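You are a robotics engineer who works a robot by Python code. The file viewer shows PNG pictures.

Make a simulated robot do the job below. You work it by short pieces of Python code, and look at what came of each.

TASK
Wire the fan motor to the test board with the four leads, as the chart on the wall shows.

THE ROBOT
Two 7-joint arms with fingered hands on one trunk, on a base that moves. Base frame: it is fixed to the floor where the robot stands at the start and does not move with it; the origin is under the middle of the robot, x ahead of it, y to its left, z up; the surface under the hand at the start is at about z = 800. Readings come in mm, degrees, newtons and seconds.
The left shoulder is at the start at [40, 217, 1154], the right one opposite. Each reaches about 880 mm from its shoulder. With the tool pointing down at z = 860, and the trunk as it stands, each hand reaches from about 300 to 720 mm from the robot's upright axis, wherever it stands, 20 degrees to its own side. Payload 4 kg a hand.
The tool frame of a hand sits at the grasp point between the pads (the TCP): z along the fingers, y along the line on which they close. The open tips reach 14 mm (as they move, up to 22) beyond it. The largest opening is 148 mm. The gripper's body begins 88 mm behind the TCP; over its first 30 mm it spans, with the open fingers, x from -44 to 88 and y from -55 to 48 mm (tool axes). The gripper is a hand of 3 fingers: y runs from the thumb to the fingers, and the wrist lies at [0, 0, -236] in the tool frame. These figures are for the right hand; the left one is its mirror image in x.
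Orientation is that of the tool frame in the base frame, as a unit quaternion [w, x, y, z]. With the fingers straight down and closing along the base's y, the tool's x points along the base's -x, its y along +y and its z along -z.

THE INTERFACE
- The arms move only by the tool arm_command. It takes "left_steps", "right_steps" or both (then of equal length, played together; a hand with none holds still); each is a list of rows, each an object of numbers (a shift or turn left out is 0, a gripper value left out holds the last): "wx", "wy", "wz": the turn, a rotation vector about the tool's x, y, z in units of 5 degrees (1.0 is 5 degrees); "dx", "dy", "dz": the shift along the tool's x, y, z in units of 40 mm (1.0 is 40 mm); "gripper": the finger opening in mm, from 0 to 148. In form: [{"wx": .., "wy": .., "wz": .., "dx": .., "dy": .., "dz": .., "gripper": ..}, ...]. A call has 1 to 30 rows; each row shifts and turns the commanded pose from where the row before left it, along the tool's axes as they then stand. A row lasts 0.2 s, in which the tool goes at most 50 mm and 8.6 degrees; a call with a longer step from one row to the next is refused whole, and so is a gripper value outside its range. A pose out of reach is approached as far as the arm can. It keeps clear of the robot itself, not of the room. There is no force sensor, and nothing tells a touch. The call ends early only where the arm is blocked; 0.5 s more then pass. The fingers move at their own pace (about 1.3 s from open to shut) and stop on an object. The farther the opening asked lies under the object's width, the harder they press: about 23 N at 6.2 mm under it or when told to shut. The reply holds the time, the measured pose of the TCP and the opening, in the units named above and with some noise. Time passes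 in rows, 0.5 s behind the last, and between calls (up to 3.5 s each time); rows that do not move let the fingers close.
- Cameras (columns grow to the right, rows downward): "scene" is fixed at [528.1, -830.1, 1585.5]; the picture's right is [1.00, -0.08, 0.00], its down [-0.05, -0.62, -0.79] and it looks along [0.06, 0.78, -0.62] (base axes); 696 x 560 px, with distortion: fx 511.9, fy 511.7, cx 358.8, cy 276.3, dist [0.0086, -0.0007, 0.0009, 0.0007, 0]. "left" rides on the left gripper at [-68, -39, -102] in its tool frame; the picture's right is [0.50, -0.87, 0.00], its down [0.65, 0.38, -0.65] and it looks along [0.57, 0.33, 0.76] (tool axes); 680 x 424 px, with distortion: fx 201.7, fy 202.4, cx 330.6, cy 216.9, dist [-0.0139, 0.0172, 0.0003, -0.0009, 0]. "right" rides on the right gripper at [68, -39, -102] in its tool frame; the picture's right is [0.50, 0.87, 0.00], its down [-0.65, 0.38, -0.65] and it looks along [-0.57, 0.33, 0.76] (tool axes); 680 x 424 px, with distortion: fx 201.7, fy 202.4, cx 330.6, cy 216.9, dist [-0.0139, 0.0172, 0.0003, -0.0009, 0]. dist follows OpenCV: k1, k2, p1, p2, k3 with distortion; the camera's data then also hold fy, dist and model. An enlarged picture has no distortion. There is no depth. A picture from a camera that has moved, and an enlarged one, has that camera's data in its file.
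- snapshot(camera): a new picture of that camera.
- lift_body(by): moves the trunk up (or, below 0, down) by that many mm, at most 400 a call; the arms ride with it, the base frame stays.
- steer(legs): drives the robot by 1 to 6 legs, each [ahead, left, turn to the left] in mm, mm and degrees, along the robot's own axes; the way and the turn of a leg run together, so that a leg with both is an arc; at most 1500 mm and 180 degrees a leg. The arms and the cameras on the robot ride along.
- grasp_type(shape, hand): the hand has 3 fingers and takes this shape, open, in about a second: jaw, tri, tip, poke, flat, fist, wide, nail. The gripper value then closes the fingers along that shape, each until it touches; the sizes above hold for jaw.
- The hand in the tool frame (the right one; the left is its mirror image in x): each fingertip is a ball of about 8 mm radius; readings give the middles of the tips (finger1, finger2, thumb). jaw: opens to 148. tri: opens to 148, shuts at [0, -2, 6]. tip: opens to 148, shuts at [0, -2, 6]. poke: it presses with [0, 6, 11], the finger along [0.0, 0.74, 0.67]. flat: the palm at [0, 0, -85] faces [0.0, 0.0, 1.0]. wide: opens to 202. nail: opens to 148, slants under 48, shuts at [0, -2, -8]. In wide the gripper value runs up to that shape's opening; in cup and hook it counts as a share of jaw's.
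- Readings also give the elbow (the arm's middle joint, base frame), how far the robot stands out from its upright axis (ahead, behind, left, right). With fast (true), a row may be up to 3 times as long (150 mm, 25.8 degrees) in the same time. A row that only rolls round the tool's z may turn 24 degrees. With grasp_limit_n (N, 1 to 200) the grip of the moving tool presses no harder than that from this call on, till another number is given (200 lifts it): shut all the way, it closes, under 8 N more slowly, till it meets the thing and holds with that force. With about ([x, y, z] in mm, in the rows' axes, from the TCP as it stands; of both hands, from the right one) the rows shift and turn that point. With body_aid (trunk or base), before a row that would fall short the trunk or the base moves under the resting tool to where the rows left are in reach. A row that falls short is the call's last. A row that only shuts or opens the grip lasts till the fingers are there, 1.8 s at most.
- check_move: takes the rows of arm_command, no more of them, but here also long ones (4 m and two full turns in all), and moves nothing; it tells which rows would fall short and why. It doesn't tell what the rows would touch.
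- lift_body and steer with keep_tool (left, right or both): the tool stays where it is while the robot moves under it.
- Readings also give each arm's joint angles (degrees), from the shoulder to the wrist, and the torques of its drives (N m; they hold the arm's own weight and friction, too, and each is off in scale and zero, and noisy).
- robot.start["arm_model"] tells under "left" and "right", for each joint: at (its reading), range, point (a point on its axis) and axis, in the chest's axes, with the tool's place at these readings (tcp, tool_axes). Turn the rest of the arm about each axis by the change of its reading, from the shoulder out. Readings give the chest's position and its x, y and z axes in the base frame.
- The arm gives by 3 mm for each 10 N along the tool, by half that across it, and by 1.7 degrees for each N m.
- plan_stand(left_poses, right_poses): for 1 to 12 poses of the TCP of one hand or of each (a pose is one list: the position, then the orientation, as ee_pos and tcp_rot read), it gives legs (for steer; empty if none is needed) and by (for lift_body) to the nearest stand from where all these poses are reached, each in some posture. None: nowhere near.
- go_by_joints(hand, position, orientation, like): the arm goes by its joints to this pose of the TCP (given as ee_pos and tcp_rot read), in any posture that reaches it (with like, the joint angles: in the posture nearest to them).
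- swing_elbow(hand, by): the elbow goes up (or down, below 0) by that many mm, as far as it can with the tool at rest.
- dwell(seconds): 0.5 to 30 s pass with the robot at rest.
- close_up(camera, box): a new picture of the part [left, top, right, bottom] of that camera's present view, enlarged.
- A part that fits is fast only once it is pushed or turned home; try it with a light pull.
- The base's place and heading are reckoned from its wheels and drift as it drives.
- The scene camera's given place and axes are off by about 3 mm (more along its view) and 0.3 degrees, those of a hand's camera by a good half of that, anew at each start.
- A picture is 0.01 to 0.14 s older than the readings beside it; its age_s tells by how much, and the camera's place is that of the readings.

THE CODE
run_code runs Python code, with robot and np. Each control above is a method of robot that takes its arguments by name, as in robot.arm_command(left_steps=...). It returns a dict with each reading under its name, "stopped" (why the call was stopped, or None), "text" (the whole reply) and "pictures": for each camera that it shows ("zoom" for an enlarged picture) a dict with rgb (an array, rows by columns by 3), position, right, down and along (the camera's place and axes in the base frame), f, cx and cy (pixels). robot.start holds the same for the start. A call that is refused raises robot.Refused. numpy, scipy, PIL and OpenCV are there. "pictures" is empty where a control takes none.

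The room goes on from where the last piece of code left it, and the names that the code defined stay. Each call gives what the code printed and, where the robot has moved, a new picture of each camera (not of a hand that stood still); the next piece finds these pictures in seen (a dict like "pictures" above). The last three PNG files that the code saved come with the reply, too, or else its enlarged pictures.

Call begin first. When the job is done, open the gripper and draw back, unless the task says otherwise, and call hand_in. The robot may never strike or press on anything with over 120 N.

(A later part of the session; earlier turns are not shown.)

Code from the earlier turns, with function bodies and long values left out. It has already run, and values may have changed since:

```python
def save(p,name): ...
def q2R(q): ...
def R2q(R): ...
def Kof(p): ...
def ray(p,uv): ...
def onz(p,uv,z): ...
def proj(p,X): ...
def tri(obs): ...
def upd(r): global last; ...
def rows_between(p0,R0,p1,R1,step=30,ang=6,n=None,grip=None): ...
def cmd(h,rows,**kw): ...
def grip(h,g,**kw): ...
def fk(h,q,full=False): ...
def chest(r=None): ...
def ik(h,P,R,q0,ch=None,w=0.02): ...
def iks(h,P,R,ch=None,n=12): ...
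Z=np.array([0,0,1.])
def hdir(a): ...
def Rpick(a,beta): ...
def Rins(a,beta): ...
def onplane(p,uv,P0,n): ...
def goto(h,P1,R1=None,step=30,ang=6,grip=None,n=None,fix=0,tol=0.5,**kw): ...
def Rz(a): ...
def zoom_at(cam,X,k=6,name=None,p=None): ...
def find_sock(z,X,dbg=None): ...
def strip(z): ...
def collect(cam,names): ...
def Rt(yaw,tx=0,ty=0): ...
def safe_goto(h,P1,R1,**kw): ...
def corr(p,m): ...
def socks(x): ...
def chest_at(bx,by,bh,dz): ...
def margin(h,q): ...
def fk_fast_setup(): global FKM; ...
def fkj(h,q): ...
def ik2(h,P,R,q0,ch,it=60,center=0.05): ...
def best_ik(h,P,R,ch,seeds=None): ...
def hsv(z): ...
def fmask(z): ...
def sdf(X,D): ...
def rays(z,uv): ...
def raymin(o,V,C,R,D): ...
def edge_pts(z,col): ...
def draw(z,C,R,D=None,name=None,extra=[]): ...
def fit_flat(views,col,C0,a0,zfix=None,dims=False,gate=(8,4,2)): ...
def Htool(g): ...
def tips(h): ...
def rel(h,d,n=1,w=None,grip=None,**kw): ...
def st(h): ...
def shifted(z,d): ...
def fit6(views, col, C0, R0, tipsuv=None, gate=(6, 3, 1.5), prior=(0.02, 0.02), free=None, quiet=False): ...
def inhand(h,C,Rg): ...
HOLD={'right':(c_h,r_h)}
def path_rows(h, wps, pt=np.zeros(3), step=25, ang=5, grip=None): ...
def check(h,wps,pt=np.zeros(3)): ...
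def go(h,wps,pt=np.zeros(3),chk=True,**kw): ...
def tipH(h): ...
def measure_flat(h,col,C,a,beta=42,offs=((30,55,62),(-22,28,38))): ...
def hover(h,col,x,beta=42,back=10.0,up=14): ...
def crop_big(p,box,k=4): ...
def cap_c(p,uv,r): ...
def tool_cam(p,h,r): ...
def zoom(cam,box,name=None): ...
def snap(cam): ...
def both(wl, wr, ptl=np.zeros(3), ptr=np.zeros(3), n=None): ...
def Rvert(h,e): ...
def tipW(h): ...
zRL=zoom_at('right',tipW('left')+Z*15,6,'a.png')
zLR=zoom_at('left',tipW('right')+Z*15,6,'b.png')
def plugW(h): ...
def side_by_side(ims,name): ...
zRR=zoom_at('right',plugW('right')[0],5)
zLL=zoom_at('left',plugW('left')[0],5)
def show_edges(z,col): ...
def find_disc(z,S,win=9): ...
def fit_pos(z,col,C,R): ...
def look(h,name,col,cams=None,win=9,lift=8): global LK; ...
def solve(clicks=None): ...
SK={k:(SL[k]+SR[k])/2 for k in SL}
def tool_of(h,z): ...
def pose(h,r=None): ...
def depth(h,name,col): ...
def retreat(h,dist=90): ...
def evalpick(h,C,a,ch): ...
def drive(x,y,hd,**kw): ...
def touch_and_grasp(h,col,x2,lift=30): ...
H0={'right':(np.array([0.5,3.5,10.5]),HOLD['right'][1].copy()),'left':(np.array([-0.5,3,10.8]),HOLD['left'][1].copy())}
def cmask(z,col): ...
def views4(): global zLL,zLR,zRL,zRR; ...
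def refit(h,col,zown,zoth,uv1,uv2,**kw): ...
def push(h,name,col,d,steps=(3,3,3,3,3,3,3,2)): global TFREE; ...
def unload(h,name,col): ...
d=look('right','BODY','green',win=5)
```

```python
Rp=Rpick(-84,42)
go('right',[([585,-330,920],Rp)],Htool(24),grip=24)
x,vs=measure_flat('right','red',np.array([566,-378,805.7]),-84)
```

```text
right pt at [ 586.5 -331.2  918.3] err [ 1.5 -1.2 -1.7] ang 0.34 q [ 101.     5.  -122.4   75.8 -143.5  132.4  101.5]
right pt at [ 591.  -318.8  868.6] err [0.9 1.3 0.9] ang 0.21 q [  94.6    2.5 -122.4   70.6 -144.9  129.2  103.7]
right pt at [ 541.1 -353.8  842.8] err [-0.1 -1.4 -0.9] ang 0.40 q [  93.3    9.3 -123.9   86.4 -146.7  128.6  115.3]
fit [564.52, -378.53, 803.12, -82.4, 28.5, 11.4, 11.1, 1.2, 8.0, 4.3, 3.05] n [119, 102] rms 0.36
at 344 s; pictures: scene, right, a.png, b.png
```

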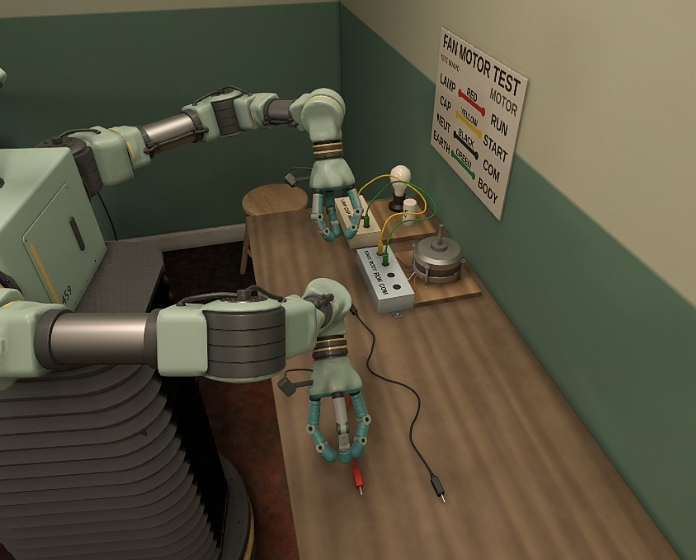

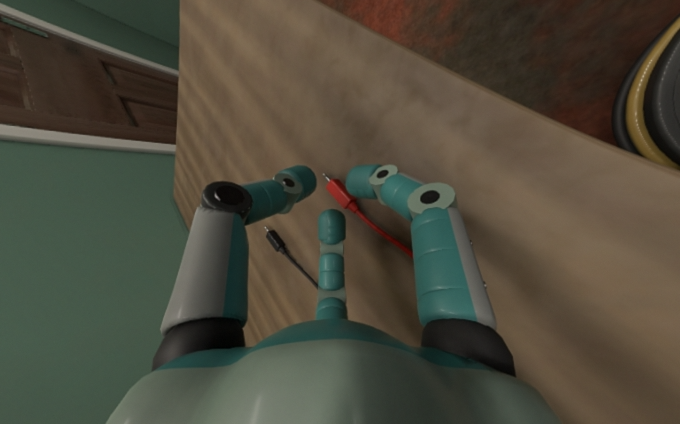

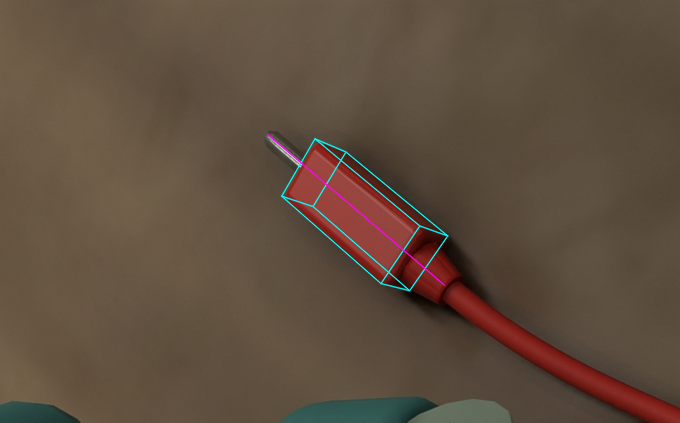

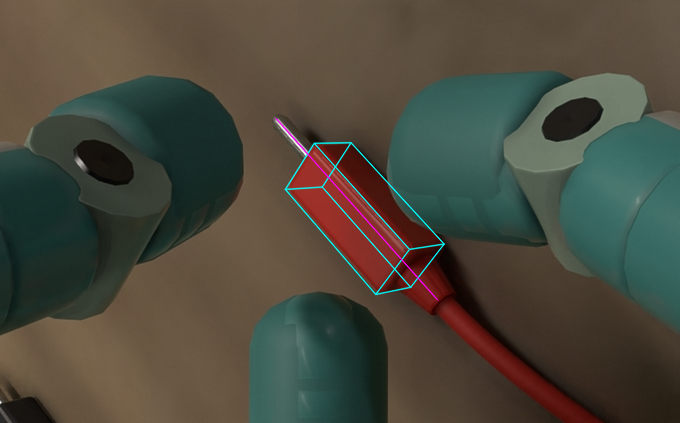

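```python
x=fit_flat(vs,'red',x[:3],x[3],zfix=805.3)
x2=hover('right','red',x,back=8.0)
zR=touch_and_grasp('right','red',x2)
```

```text
fit [563.7, -377.32, 805.3, -82.06, 28.5, 11.4, 11.1, 1.2, 8.0, 4.3, 3.05] n [121, 103] rms 0.52
right pt at [ 562.4 -369.9  819.1] err [-0.2 -0.5 -0.2] ang 0.22 q [  90.5   10.3 -124.5   81.7 -148.2  123.8  113.2]
fit [562.91, -376.95, 805.3, -81.94, 28.5, 11.4, 11.1, 1.2, 8.0, 4.3, 3.05] n [131] rms 0.48
offset along, across -1.0 -0.4 height 13.7
fit [563.33, -376.22, 805.3, -81.76, 28.5, 11.4, 11.1, 1.2, 8.0, 4.3, 3.05] n [132] rms 0.54
offset along, across 0.1 0.2 height 13.2
[ 561.8 -370.8  823.7] open 24.0 tips [ 17.5  10.    5.6 -17.7  10.    6.4   0.2 -20.5   6. ] tq [20.58, -1.07, 4.52, -1.82, -0.2, 0.03, 0.14]
[ 562.8 -370.1  820.7] open 24.0 tips [ 17.5  10.    5.6 -17.7  10.    6.4   0.2 -20.5   6. ] tq [21.03, -0.85, 5.14, -1.51, -0.2, 0.13, 0.16]
[ 562.3 -369.9  819.1] open 23.9 tips [ 17.6   8.2   5.7 -16.2   8.8   5.3   0.2 -20.5   6. ] tq [19.05, -1.24, 4.58, -1.96, 0.02, -0.13, 0.1]
[ 562.3 -368.7  818.1] open 23.0 tips [ 17.2   8.3   5.4 -15.9   7.9   6.3   0.2 -20.5   6. ] tq [16.81, -1.11, 4.11, -1.38, 0.16, -0.29, 0.12]
[ 562.2 -369.1  818.2] open 23.5 tips [ 17.2   8.3   5.4 -16.5   8.1   4.6   0.2 -20.5   6. ] tq [16.09, -1.32, 4.02, -0.88, 0.24, -0.73, 0.08]
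[ 562.4 -369.2  818.3] open 24.2 tips [ 16.7   8.3   5.  -16.4   7.6   4.5   0.2 -20.5   6. ] tq [13.87, -1.42, 3.89, -0.49, 0.51, -1.14, 0.08]
pressed 10.5 F 13.3 tips [[546.0, -370.1, 808.0], [578.8, -365.7, 808.8]]
[ 563.7 -370.8  815.3] open 6.2 tips [ 10.9   3.4   5.5 -11.4   2.1   4.7   0.5  -7.    3.5] tq [17.84, -1.22, 4.47, -0.95, 0.43, -0.14, 0.05]
[ 561.6 -370.7  841.8] open 5.5 tips [ 10.9   3.4   4.7 -10.7   3.4   6.3  -0.1  -4.5   2.8] tq [21.61, -0.95, 5.01, -0.91, -0.12, 0.18, 0.06]
at 355 s; pictures: scene, right, a.png, b.png
```

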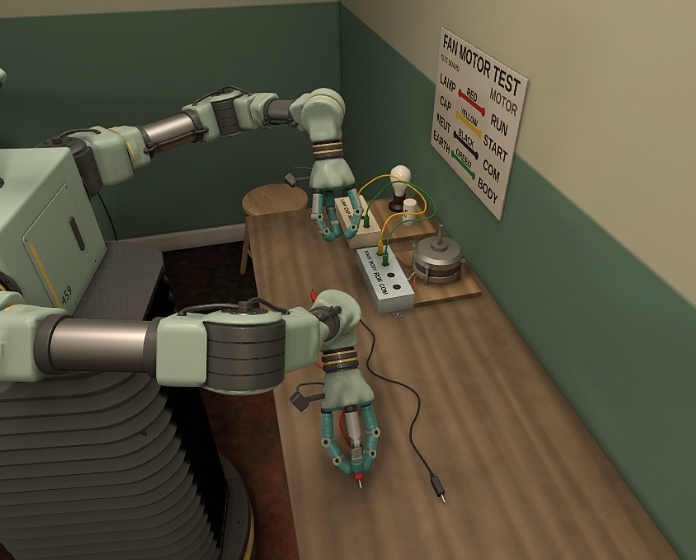

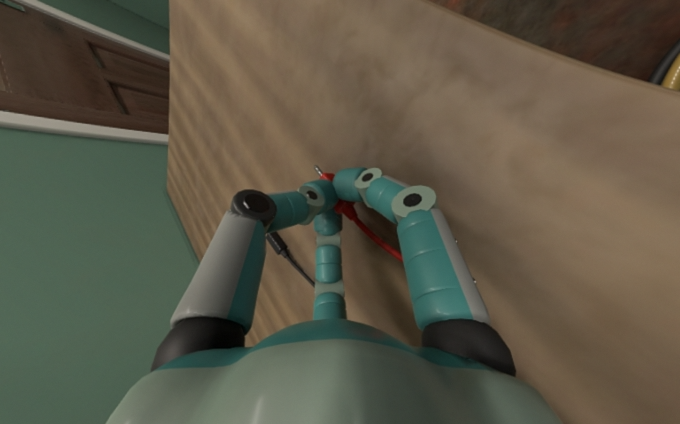

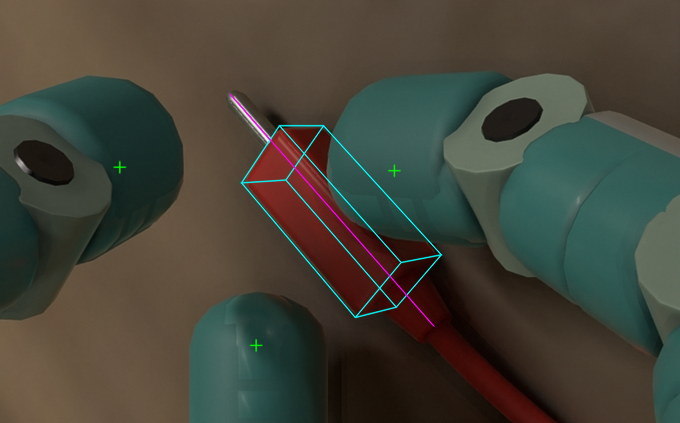

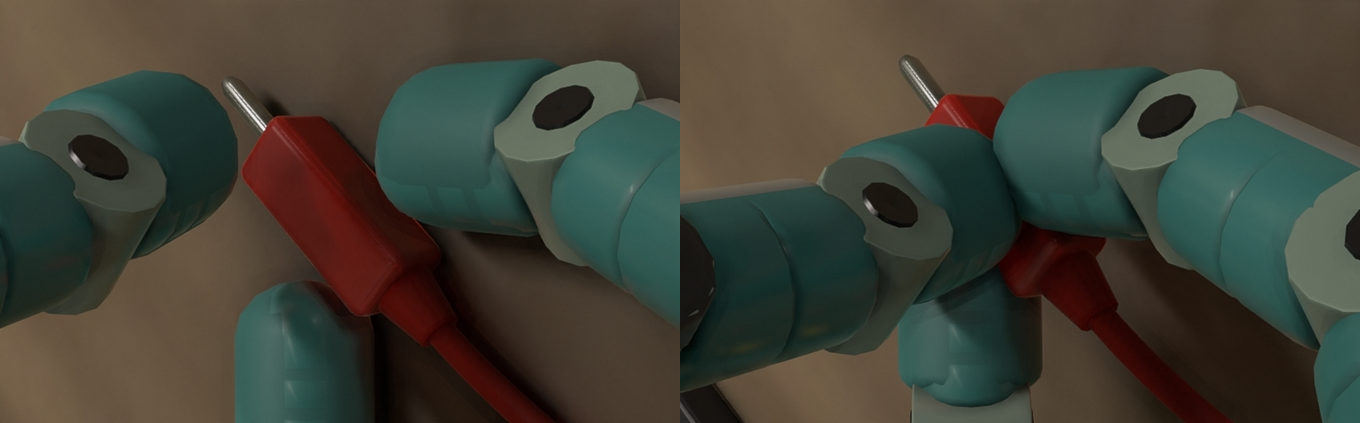

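```python
HOLD['right']=H0['right']
P,R=pose('right')
go('right',[([562,-378,870],R),([552,-308,880],Rins(98,38.5))],tipH('right'));st('right')
Rp=Rpick(100,42)
go('left',[([515,70,930],Rp)],Htool(24),grip=24)
x,vs=measure_flat('left','red',np.array([499,89,806.]),100)
st('right')
```

```text
right pt at [ 551.5 -307.5  879.6] err [-0.5  0.5 -0.4] ang 0.23 q [ 71.6  44.9 -69.4  83.7 -97.4  93.2  87.7]
[ 553.2 -319.7  914.1] open 5.3 tips [10.7  4.3  4.8 -9.6  2.7  4.7 -0.4 -5.4  2.5] tq [19.35, 1.04, 6.63, 0.46, 0.56, -0.01, 0.14]
left pt at [513.5  67.6 931.2] err [-1.5 -2.4  1.2] ang 0.18 q [ 105.1   10.6 -125.5   87.4 -131.8  134.8  118.1]
left pt at [538.6  40.7 866.8] err [ 0.5  0.6 -1.2] ang 0.32 q [  96.1    4.1 -126.5   73.5 -132.8  131.2  117.2]
left pt at [482.6  60.4 844.2] err [0.4 2.8 0.2] ang 0.23 q [  94.2   10.2 -124.6   90.  -135.5  131.2  129.7]
fit [498.9, 90.5, 805.25, 97.75, 28.5, 11.4, 11.1, 1.2, 8.0, 4.3, 3.05] n [134, 106] rms 0.40
[ 553.5 -319.7  914.4] open 5.4 tips [11.4  2.3  4.8 -9.6  2.7  4.7 -0.4 -5.4  2.5] tq [18.98, 1.74, 6.89, 0.94, 0.59, 0.02, 0.1]
at 368 s; pictures: scene, right, left, a.png, b.png
```

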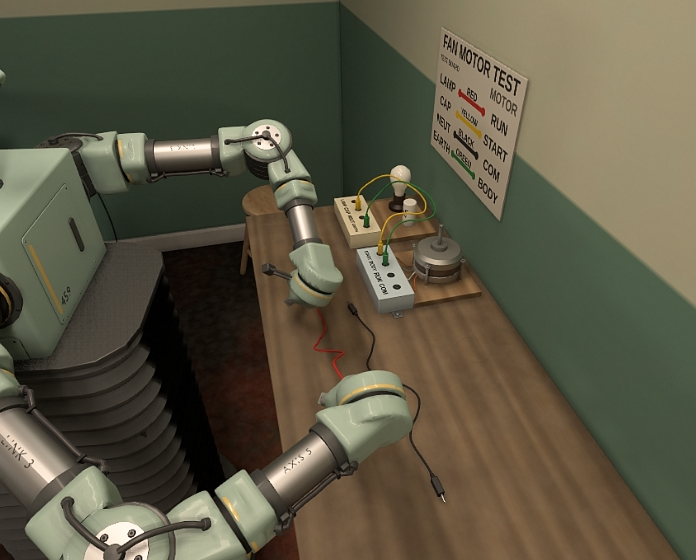

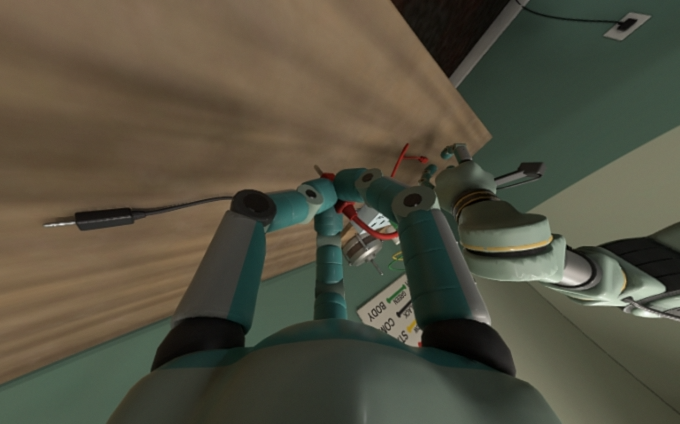

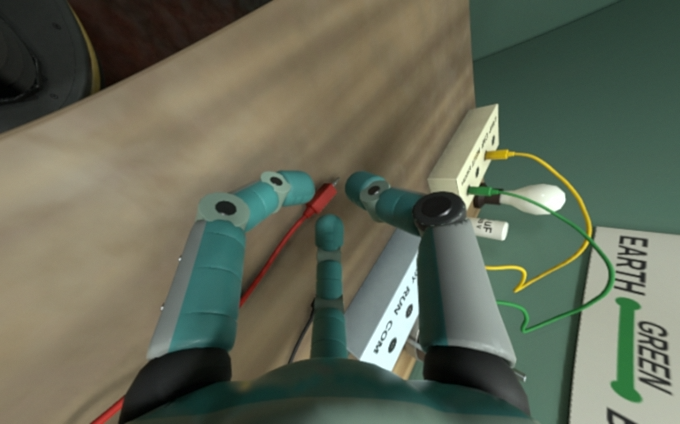

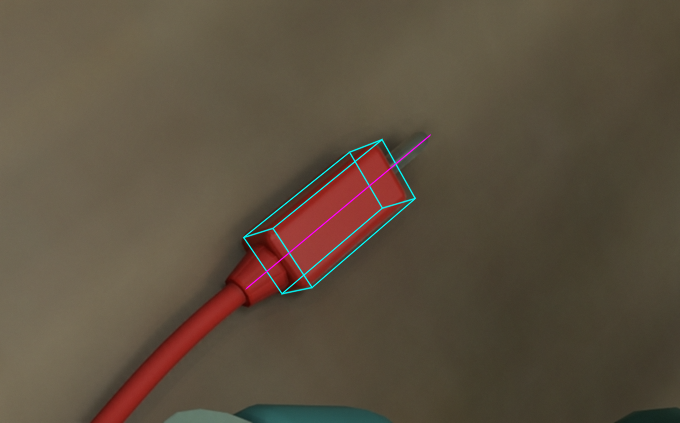

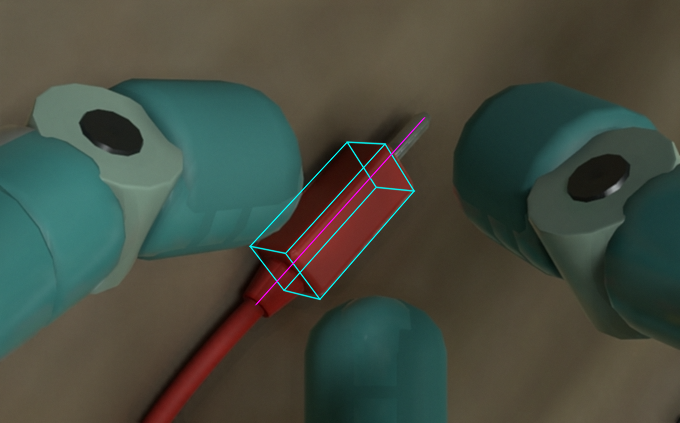

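```python
x=fit_flat(vs,'red',x[:3],x[3],zfix=806)
x2=hover('left','red',x,back=8.0)
zL=touch_and_grasp('left','red',x2)
```

```text
fit [498.65, 90.09, 806.0, 97.84, 28.5, 11.4, 11.1, 1.2, 8.0, 4.3, 3.05] n [134, 108] rms 0.42
left pt at [499.3  80.4 821.2] err [-0.5 -1.7  1.2] ang 0.46 q [  91.9   11.4 -126.5   86.4 -137.3  127.4  127.5]
fit [498.61, 89.93, 806.0, 98.16, 28.5, 11.4, 11.1, 1.2, 8.0, 4.3, 3.05] n [112] rms 0.22
offset along, across 1.4 -0.5 height 14.4
fit [498.3, 90.37, 806.0, 98.24, 28.5, 11.4, 11.1, 1.2, 8.0, 4.3, 3.05] n [112] rms 0.20
offset along, across -0.0 0.3 height 13.8
[499.6  83.4 822.8] open 22.9 tips [-16.7  10.7   6.5  17.   10.1   6.6   0.4 -19.9   5.9] tq [19.66, -0.56, 5.03, -0.48, -0.03, 0.45, -0.2]
[499.7  85.1 820.7] open 22.4 tips [-16.7  10.7   6.5  17.   10.1   6.6   0.4 -19.9   5.9] tq [19.66, -1.32, 5.32, -0.59, 0.06, 0.63, -0.21]
[499.8  83.6 818.4] open 23.2 tips [-16.5   7.6   6.   17.    7.9   6.2   0.4 -19.9   5.9] tq [17.77, -0.8, 5.12, 0.07, 0.1, 0.26, -0.18]
[498.8  84.2 817.6] open 24.7 tips [-16.5   7.6   6.   16.6   8.    4.6   0.4 -19.9   5.9] tq [16.43, -1.07, 4.93, 0.48, 0.15, -0.33, -0.09]
[499.1  84.  818. ] open 23.1 tips [-17.2   8.5   6.3  15.9   7.8   4.7   0.4 -19.9   5.9] tq [14.6, -1.0, 4.62, -0.27, 0.05, -0.95, -0.14]
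pressed 9.0 F 12.1 tips [[481.8, 79.9, 808.5], [514.7, 84.0, 810.1]]
[500.2  83.6 815.2] open 6.5 tips [-10.9   2.4   4.8  10.3   3.6   4.8  -0.2  -5.4   4.4] tq [17.28, -1.48, 4.7, -0.03, 0.16, 0.03, -0.14]
[499.9  84.4 843.7] open 5.7 tips [-9.4  3.1  5.  10.5  4.5  4.2  0.  -4.   3. ] tq [20.54, -0.62, 5.24, -0.71, -0.01, 0.58, -0.21]
at 379 s; pictures: scene, left, a.png, b.png
```

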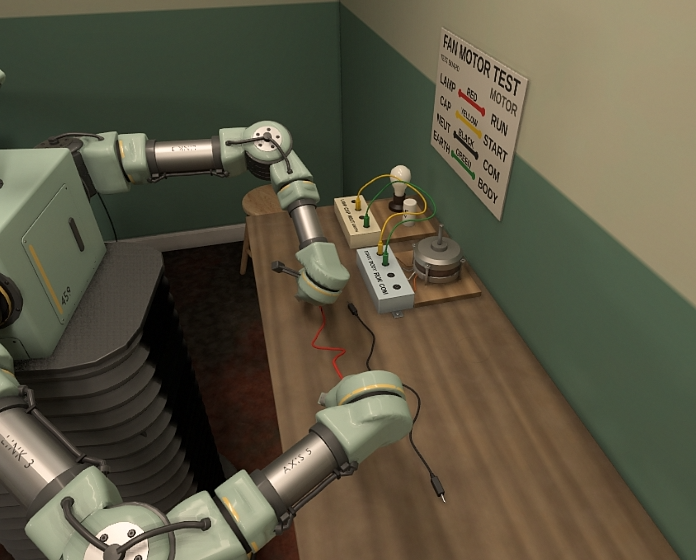

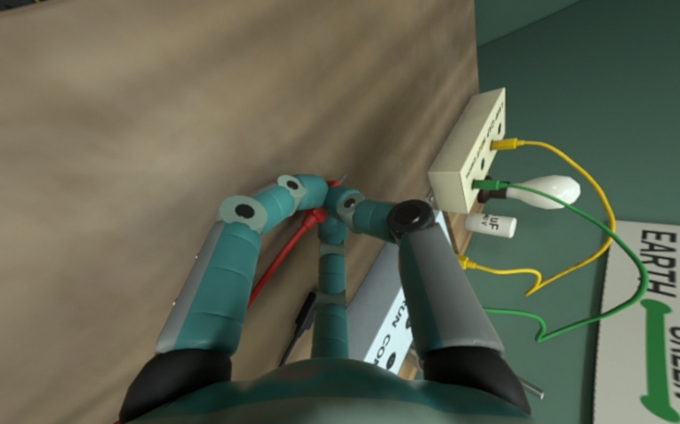

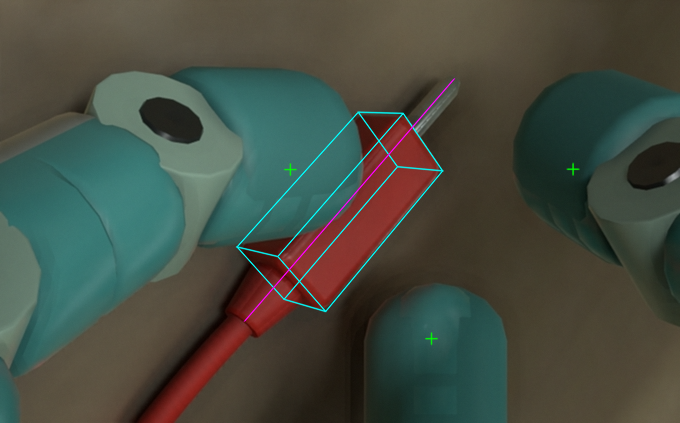

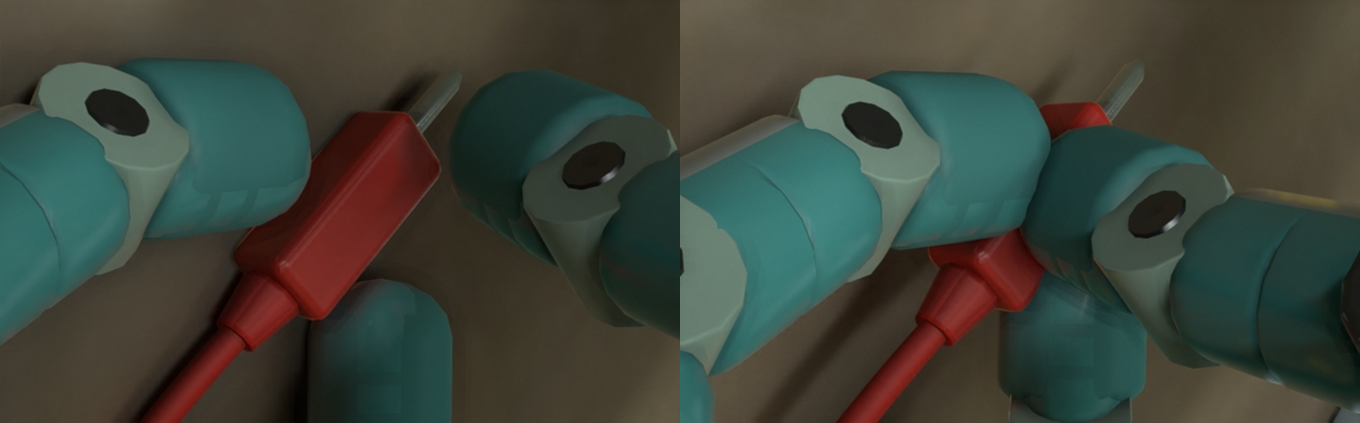

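```python
HOLD['left']=H0['left']
P,R=pose('left')
go('left',[([500,95,875],R),([505,85,900],Rins(-80,38.5))],tipH('left'));st('left')
both(([510,55,970],Rins(-75,38.5)),([510,-305,970],Rins(80,38.5)),tipH('left'),tipH('right'))
drive(-26,200,10)
both(([605,455,960],Rvert('left',-50)),([665,105,960],Rvert('right',65)),tipH('left'),tipH('right'))
views4();st('left');st('right')
zs=zoom('scene',[300,60,520,300],'c.png')
```

```text
left pt at [503.   84.2 900.7] err [-2.  -0.8  0.7] ang 0.37 q [ 71.9  64.8 -72.1 104.5 -91.8  76.8 111.1]
[503.1  94.3 936.7] open 5.3 tips [-9.4  3.1  5.  10.5  4.5  4.2  0.1 -4.5  3.2] tq [13.38, 2.31, 7.55, 1.72, 0.32, -0.09, -0.14]
left [512.9  52.9 969. ] err [ 2.9 -2.1 -1. ] [ 79.2  62.2 -69.2 108.7 -95.1  80.8 126.1]
right [ 509.6 -306.4  968.4] err [-0.4 -1.4 -1.6] [  73.8   54.9  -61.   108.7 -101.4   87.4  125.1]
base [-23.0, 191.0, 10.8] [-21.5, 191.1, 1157.8]
left [606.1 455.7 960.3] err [1.1 0.7 0.3] [  85.1   36.5  -74.1   73.7 -106.5   80.8  131. ]
right [665.3 104.1 958. ] err [ 0.3 -0.9 -2. ] [  80.7   41.7  -66.1   76.9 -114.8   86.7  131.9]
[599.9 463.6 996.2] open 5.3 tips [-9.4  3.1  5.  10.5  4.5  4.2  0.5 -4.2  3.7] tq [20.99, -0.43, 7.1, 1.45, 0.25, -0.14, -0.1]
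[661.4  96.5 995.3] open 5.4 tips [11.4  2.3  4.8 -9.6  2.7  4.7 -0.4 -5.4  2.5] tq [20.71, 0.04, 6.78, 0.75, 0.27, -0.3, 0.1]
at 393 s; pictures: scene, right, left, a.png, b.png, c.png
```

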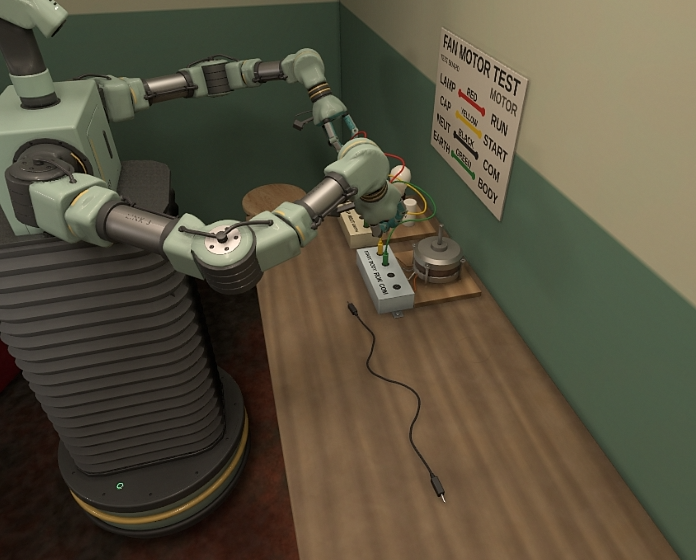

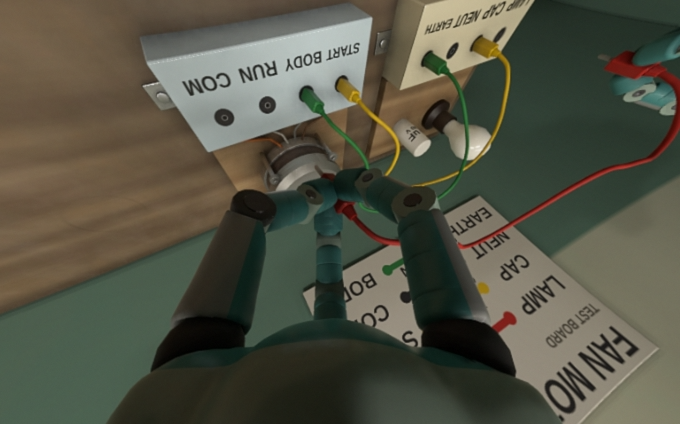

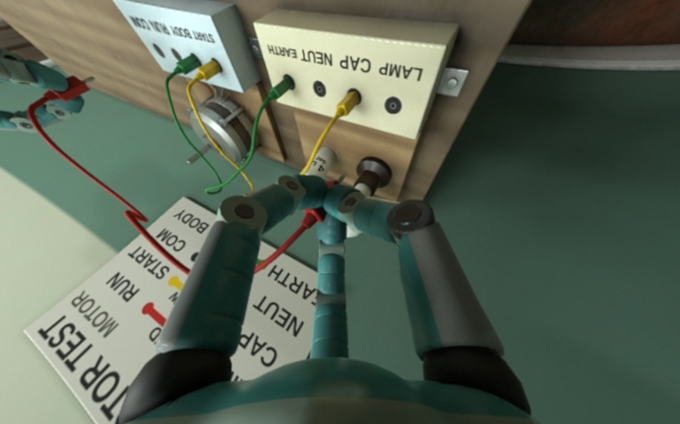

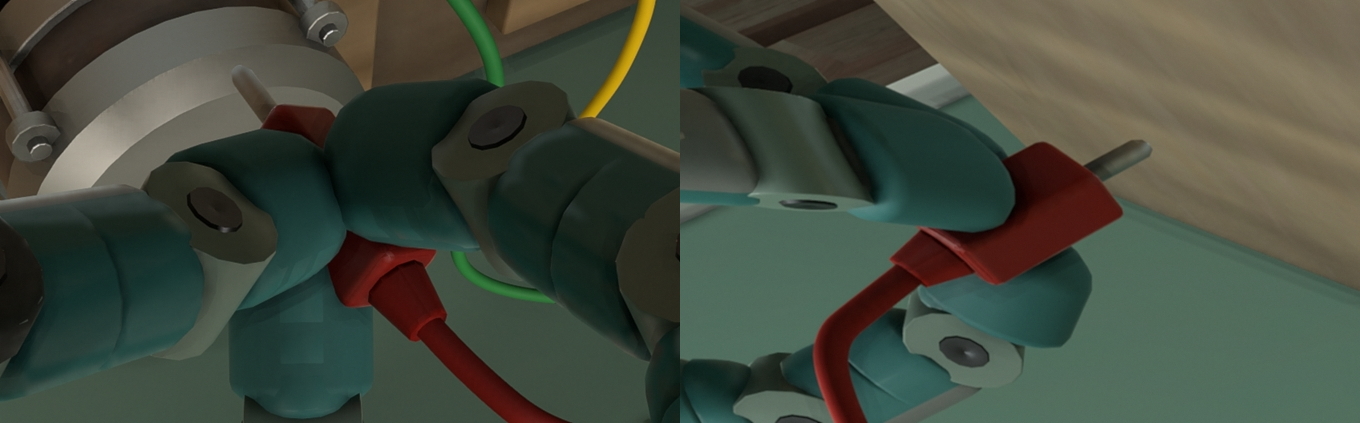

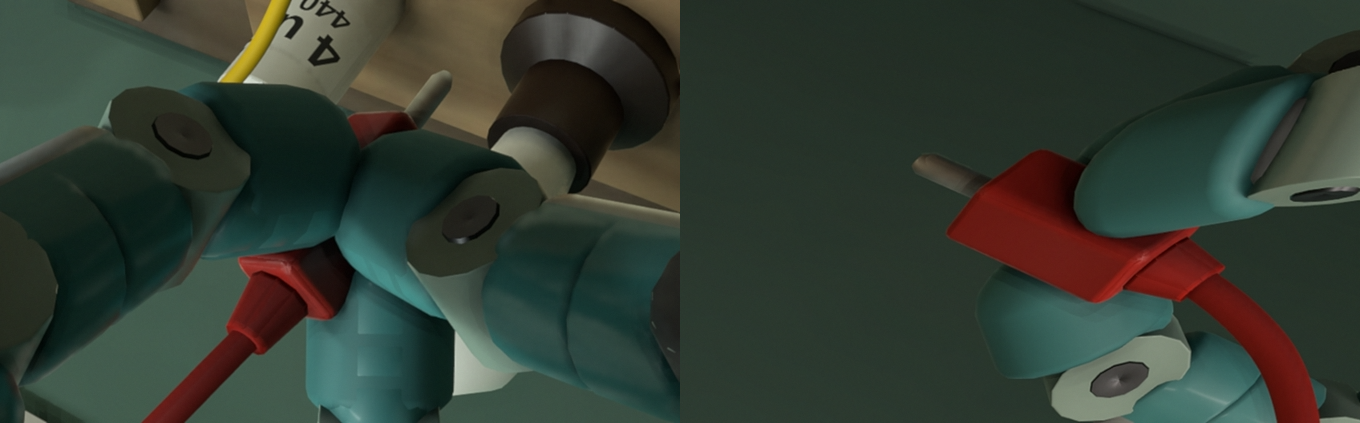

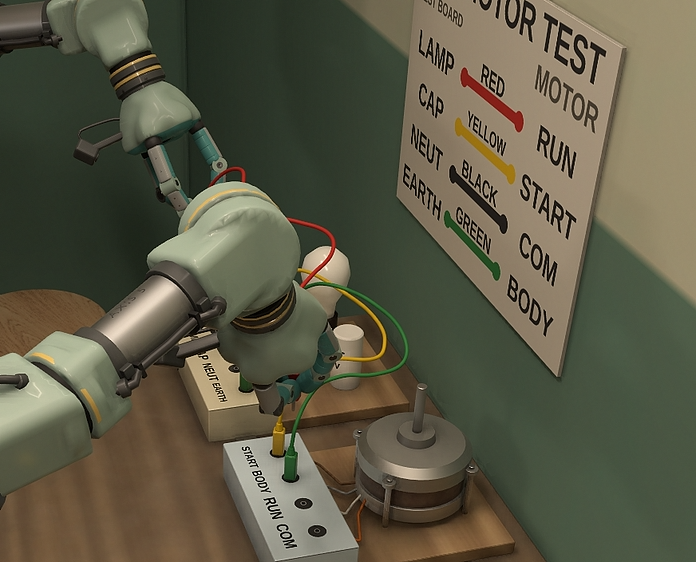

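```python
side_by_side(refit('right','red',zRR,zLR,(241,74),(462,150)),'b.png')
side_by_side(refit('left','red',zLL,zRL,(441,80),(243,164)),'c.png')
SOFF={}
both(([580,440,915],Rvert('left',-50)),(SK['RUN']+Z*45+[-6,-6,0],Rvert('right',68)),tipH('left'),tipH('right'))
go('right',[(SK['RUN']+Z*16,Rvert('right',68))],tipH('right'),step=15)
upd(robot.dwell(seconds=0.5))
d=look('right','RUN','red',win=14)
```

```text
n [57, 67] rms 0.26 dx [-1.1 -0.4 -1.   5.7 -2.2  1.1 -6.   7.5  2.6]
right [ 1.3  2.2 10.9] [0.003, -0.594, 0.804] tip [  1.4 -14.8  33.8] world axis [0.0, -0.041, -0.999]
n [63, 86] rms 0.33 dx [ 0.9 -0.1 -0.3  1.3 -1.1 -1.7 -0.9 -0.7  1.2]
left [ 0.1  3.4 11.4] [0.013, -0.6, 0.8] tip [  0.5 -13.8  34.3] world axis [0.006, 0.035, -0.999]
left [580.2 441.6 914.9] err [ 0.2  1.6 -0.1] [  78.5   39.7  -72.8   82.3 -107.6   75.3  136.8]
right [675.6  99.7 890.2] err [-1.7 -0.4  0.9] [  73.2   40.   -64.4   69.5 -110.6   80.3  122.2]
right pt at [684.1 106.8 861. ] err [0.8 0.7 0.7] ang 0.25 q [  70.9   37.5  -64.1   65.2 -109.9   77.6  119.9]
right socket [679.4 103.4 844.3] r 9.03 n 90 tip px [376.  259.7]
left socket [678.5 106.6 844.3] r 8.97 n 76 tip px [321.7 239.7]
tip - socket [5.84, 4.2, 15.81] miss [0.1, 0.11] own only [4.6, 3.3, 16.9]
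at 396 s; pictures: scene, right, left, b.png, c.png, a.png
```

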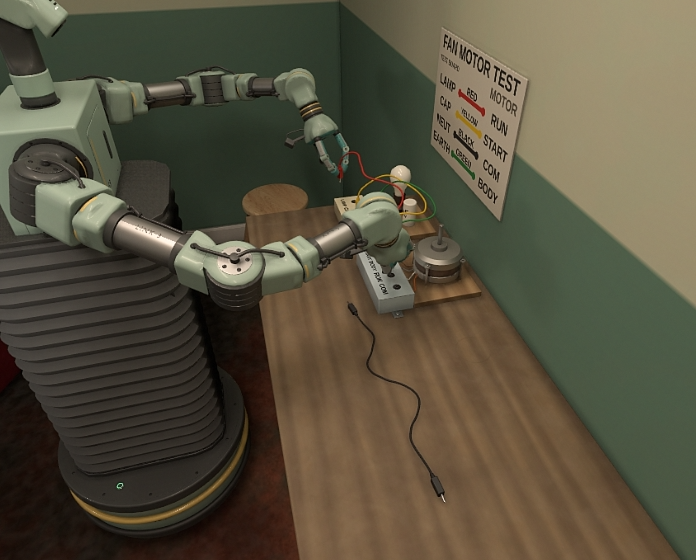

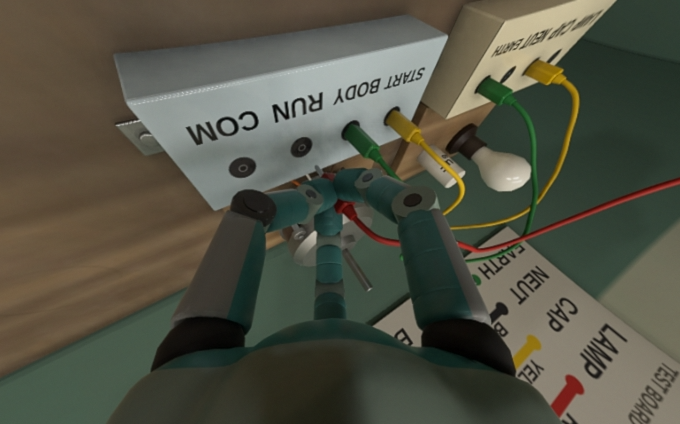

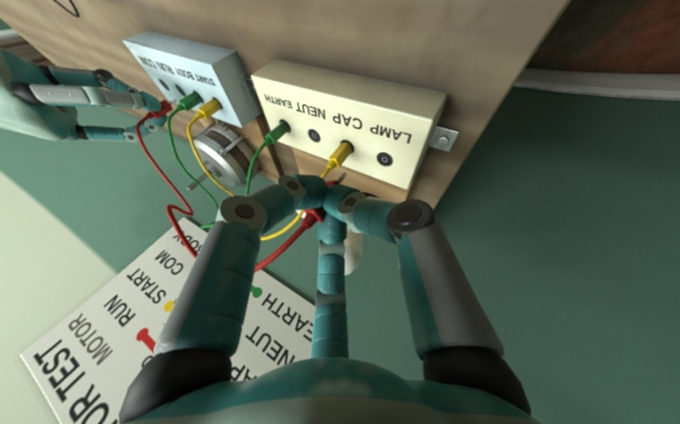

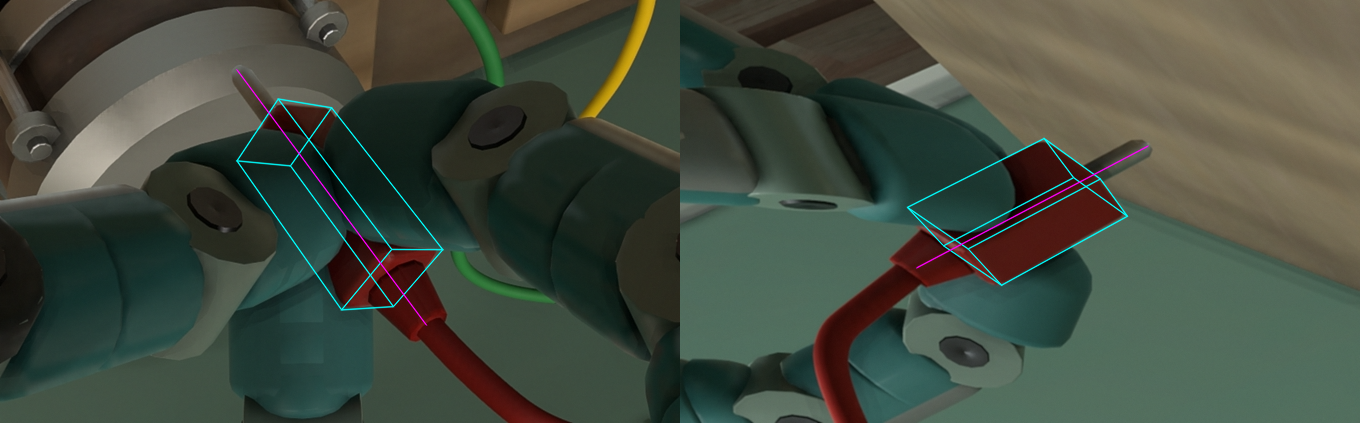

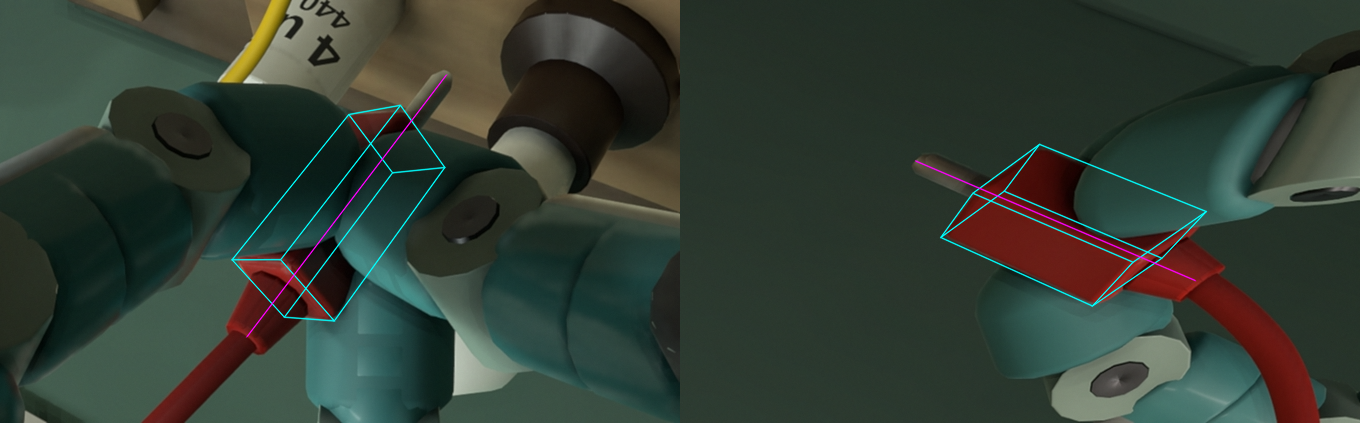

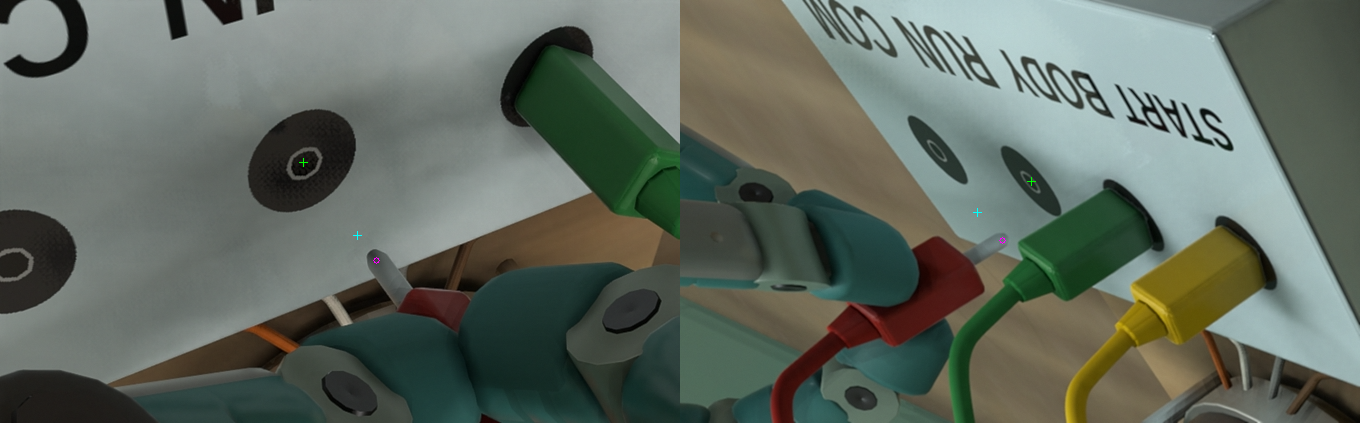

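```python
def settle(h,name,col,d,tol=0.7):
    rel(h,[-d[0],-d[1],4-d[2]],n=3)
    for i in range(3):
        upd(robot.dwell(seconds=0.5));d=look(h,name,col,win=5)
        if np.linalg.norm(d[:2])<tol or i==2: break
        rel(h,[-d[0]*0.8,-d[1]*0.8,0])
    st(h);return d
d=settle('right','RUN','red',d)
```

```text
right socket [682.4 105.8 844.3] r 9.15 n 84 tip px [321.  197.4]
left socket [678.5 106.6 844.3] r 8.98 n 76 tip px [325.9 186.2]
tip - socket [-0.34, -1.79, 4.26] miss [0.27, 0.28] own only [-3.0, -3.6, 6.4]
right socket [680.5 104.2 844.3] r 9.10 n 85 tip px [326.  195.1]
left socket [678.4 106.6 844.3] r 8.98 n 76 tip px [332.4 192.8]
tip - socket [0.53, 0.4, 4.59] miss [0.25, 0.26] own only [-1.6, -1.0, 6.3]
[677.5  95.8 886.6] open 5.4 tips [11.4  2.3  4.8 -9.6  2.7  4.7 -0.4 -5.4  2.5] tq [20.54, 1.74, 6.12, 1.42, 0.4, -0.22, 0.12]
at 399 s; pictures: scene, right, a.png
```

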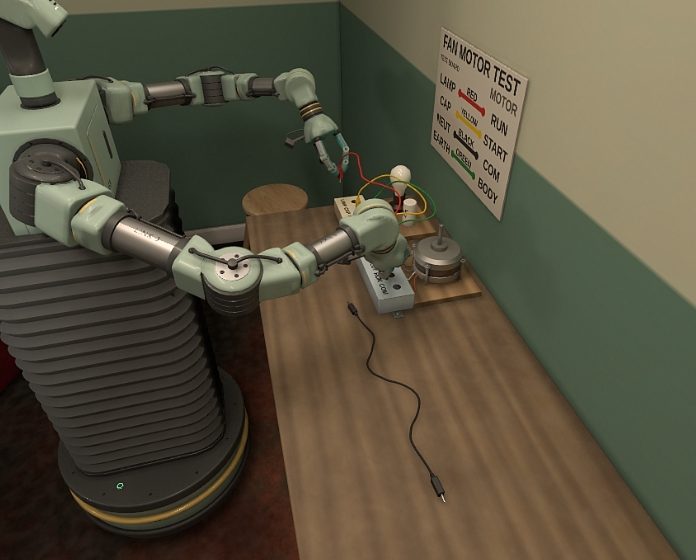

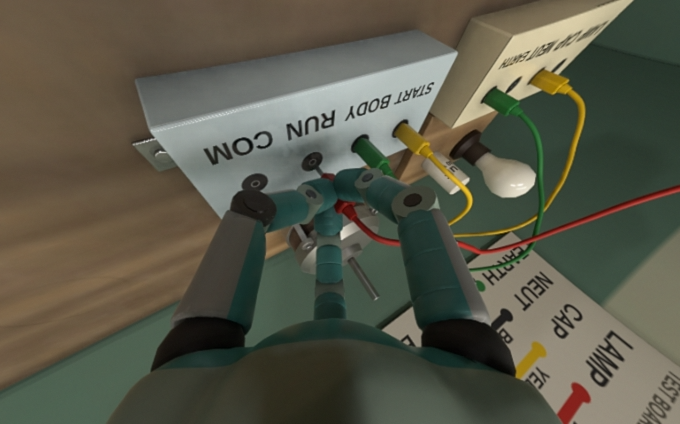

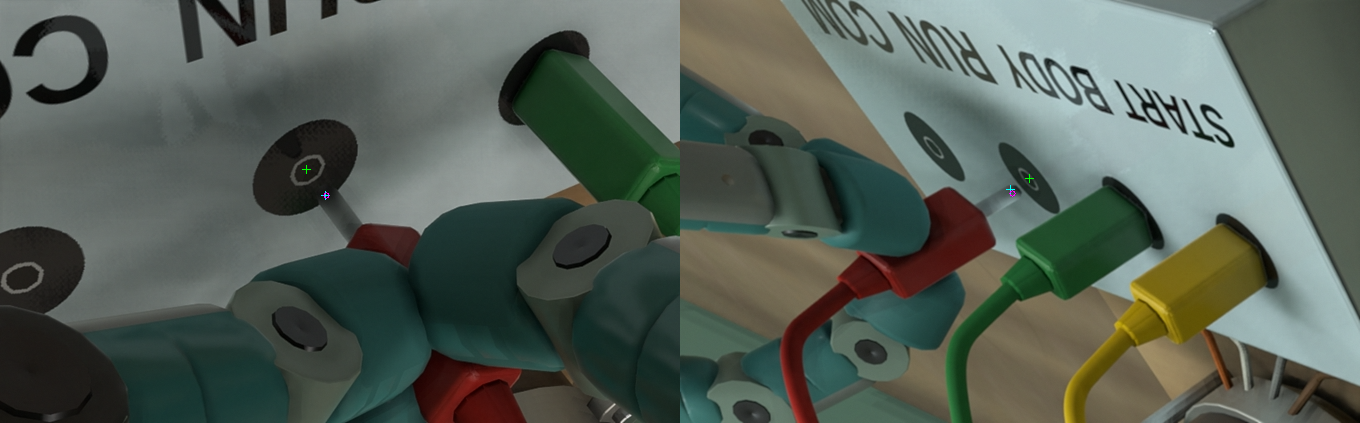

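```python
push('right','RUN','red',d*[0.6,0.6,1])
```

```text
[677.   95.5 879.1] open 5.1 tips [11.4  2.3  4.8 -9.6  2.7  4.7  0.5 -3.9  2.7] tq [19.58, 1.43, 5.91, 1.73, 0.26, -0.21, 0.09]
   gap under body 12.4, side 0.1
[676.9  93.6 877.2] open 5.1 tips [11.3  3.9  4.5 -9.6  2.7  4.7  0.5 -3.9  2.7] tq [17.74, 1.56, 4.9, 0.84, 0.06, -0.23, 0.1]
   gap under body 10.5, side 0.2
[677.2  93.9 873.7] open 4.6 tips [11.3  3.9  4.5 -9.6  2.7  4.7  0.6 -4.1  3.7] tq [17.27, 1.58, 4.91, 0.74, -0.04, -0.31, 0.06]
   gap under body 7.3, side 0.6
[676.   94.3 871.9] open 4.7 tips [11.3  3.9  4.5 -9.6  2.7  4.7  0.6 -4.1  3.7] tq [15.74, 1.55, 3.78, 1.0, -0.07, -0.07, 0.14]
   gap under body 6.5, side 0.0
[676.5  94.  872.6] open 4.7 tips [ 11.3   3.9   4.5 -10.1   3.5   4.9   0.2  -4.3   3.2] tq [15.36, 1.04, 3.34, 0.36, -0.34, 0.02, 0.07]
   gap under body 5.7, side 0.7
[677.4  94.4 871. ] open 5.1 tips [ 11.3   3.9   4.5 -10.1   3.5   4.9   0.2  -4.3   3.2] tq [13.41, 1.52, 2.5, 0.07, -0.5, -0.11, 0.08]
   gap under body 5.0, side 0.4
[677.6  94.4 867.9] open 5.2 tips [ 11.3   3.9   4.5 -10.1   3.5   4.9   0.2  -4.3   3.2] tq [13.97, 1.63, 2.93, -0.02, -0.39, -0.24, 0.04]
   gap under body -0.2, side 6.7
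[677.2  94.1 867.4] open 5.2 tips [ 11.3   3.9   4.5 -10.1   3.5   4.9   0.3  -3.5   3.1] tq [11.72, 1.53, 1.44, -0.04, -0.67, 0.13, 0.23]
   gap under body 0.5, side 0.3
at 406 s; pictures: scene, right, a.png
```

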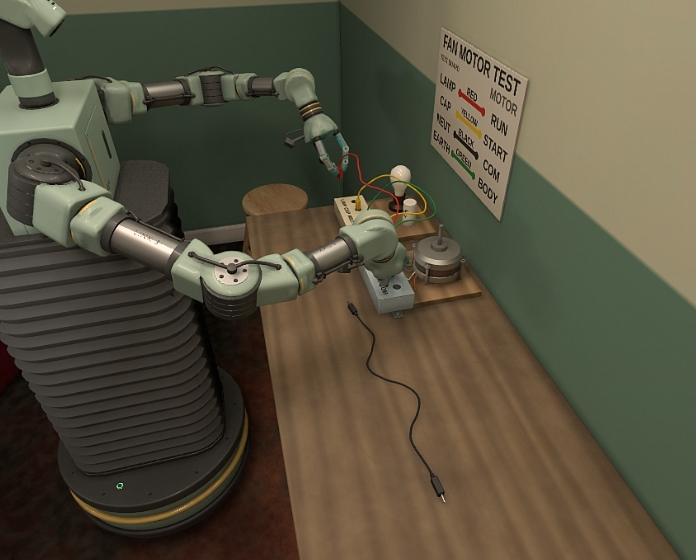

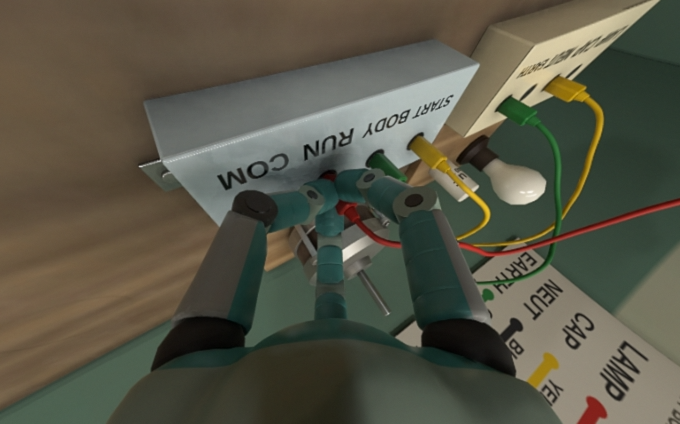

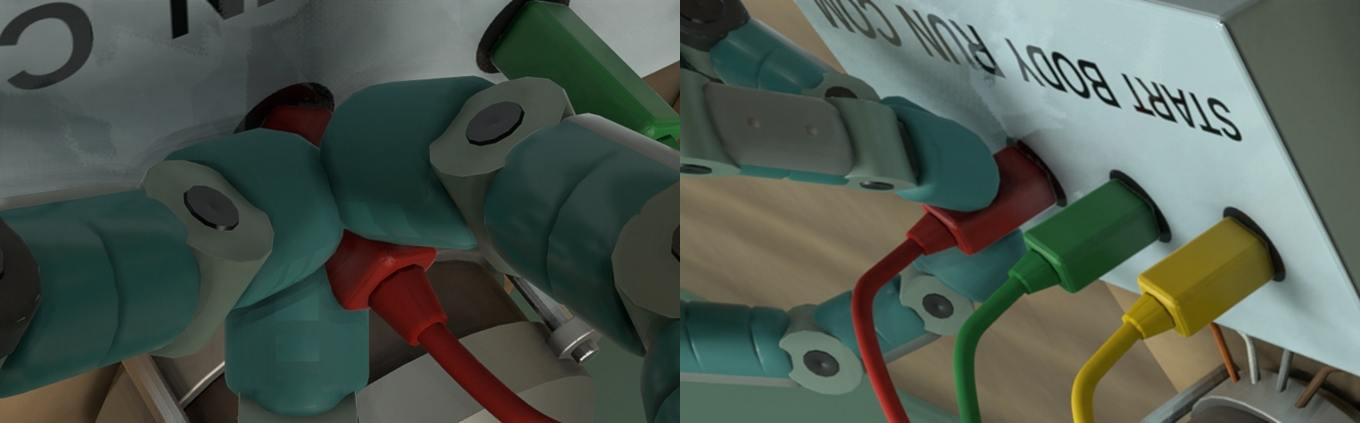

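```python
unload('right','RUN','red')
grip('right',20);retreat('right')
go('right',[([570,120,950],Rins(80,35))])
go('left',[(SK['LAMP']+Z*45+[-8,3,0],Rvert('left',-50)),(SK['LAMP']+Z*16+[-3,0,0],Rvert('left',-50))],tipH('left'),step=15)
upd(robot.dwell(seconds=0.5))
d=look('left','LAMP','red',win=14)
```

```text
[677.2  94.3 868. ] open 5.1 tips [ 11.3   3.9   4.5 -10.1   3.5   4.9  -0.3  -4.5   3. ] tq [18.16, 1.6, 4.19, 1.5, -0.18, -0.21, 0.15]
[677.2  94.3 868.2] open 5.1 tips [ 11.3   3.9   4.5 -10.1   3.5   4.9  -0.3  -4.5   3. ] tq [19.55, 1.54, 5.05, 1.69, 0.08, -0.26, 0.16]
[677.2  94.4 868.4] open 5.1 tips [ 11.3   3.9   4.5 -10.1   3.5   4.9  -0.3  -4.5   3. ] tq [20.2, 1.79, 5.15, 1.59, 0.25, -0.31, 0.21]
[677.1  95.7 867.7] open 5.1 tips [ 11.3   3.9   4.5 -10.1   3.5   4.9  -0.2  -4.3   3.5] tq [21.98, 1.96, 6.23, 1.94, 0.4, -0.34, 0.14]
   gap under body 0.5, side 0.5
[677.   96.1 868. ] open 5.2 tips [ 11.3   3.9   4.5 -10.1   3.5   4.9  -0.2  -4.3   3.5] tq [21.25, 1.67, 6.95, 2.73, 0.73, -0.4, 0.13]
[648.4  27.7 954.1] open 27.0 tips [ 18.   10.2   6.  -17.9  10.1   6.   -0.3 -21.4   6.1] tq [18.58, 2.13, 6.35, 0.62, 0.45, -0.12, 0.08]
right pt at [570.4 120.1 950.4] err [0.4 0.1 0.4] ang 0.25 q [  72.5   46.8  -64.6   93.6 -110.6   84.9  128.1]
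left pt at [619.3 456.1 862.1] err [-1.2  1.7  1.9] ang 0.20 q [  74.9   33.7  -72.8   66.7 -105.    72.2  126. ]
left socket [620.7 453.9 844.2] r 9.07 n 90 tip px [315.7 250.5]
right socket [620.7 454.7 844.2] r 9.02 n 88 tip px [371.8 226.2]
tip - socket [-0.05, 1.98, 17.34] miss [0.17, 0.18] own only [-1.4, 2.3, 18.1]
at 418 s; pictures: scene, right, left, a.png
```

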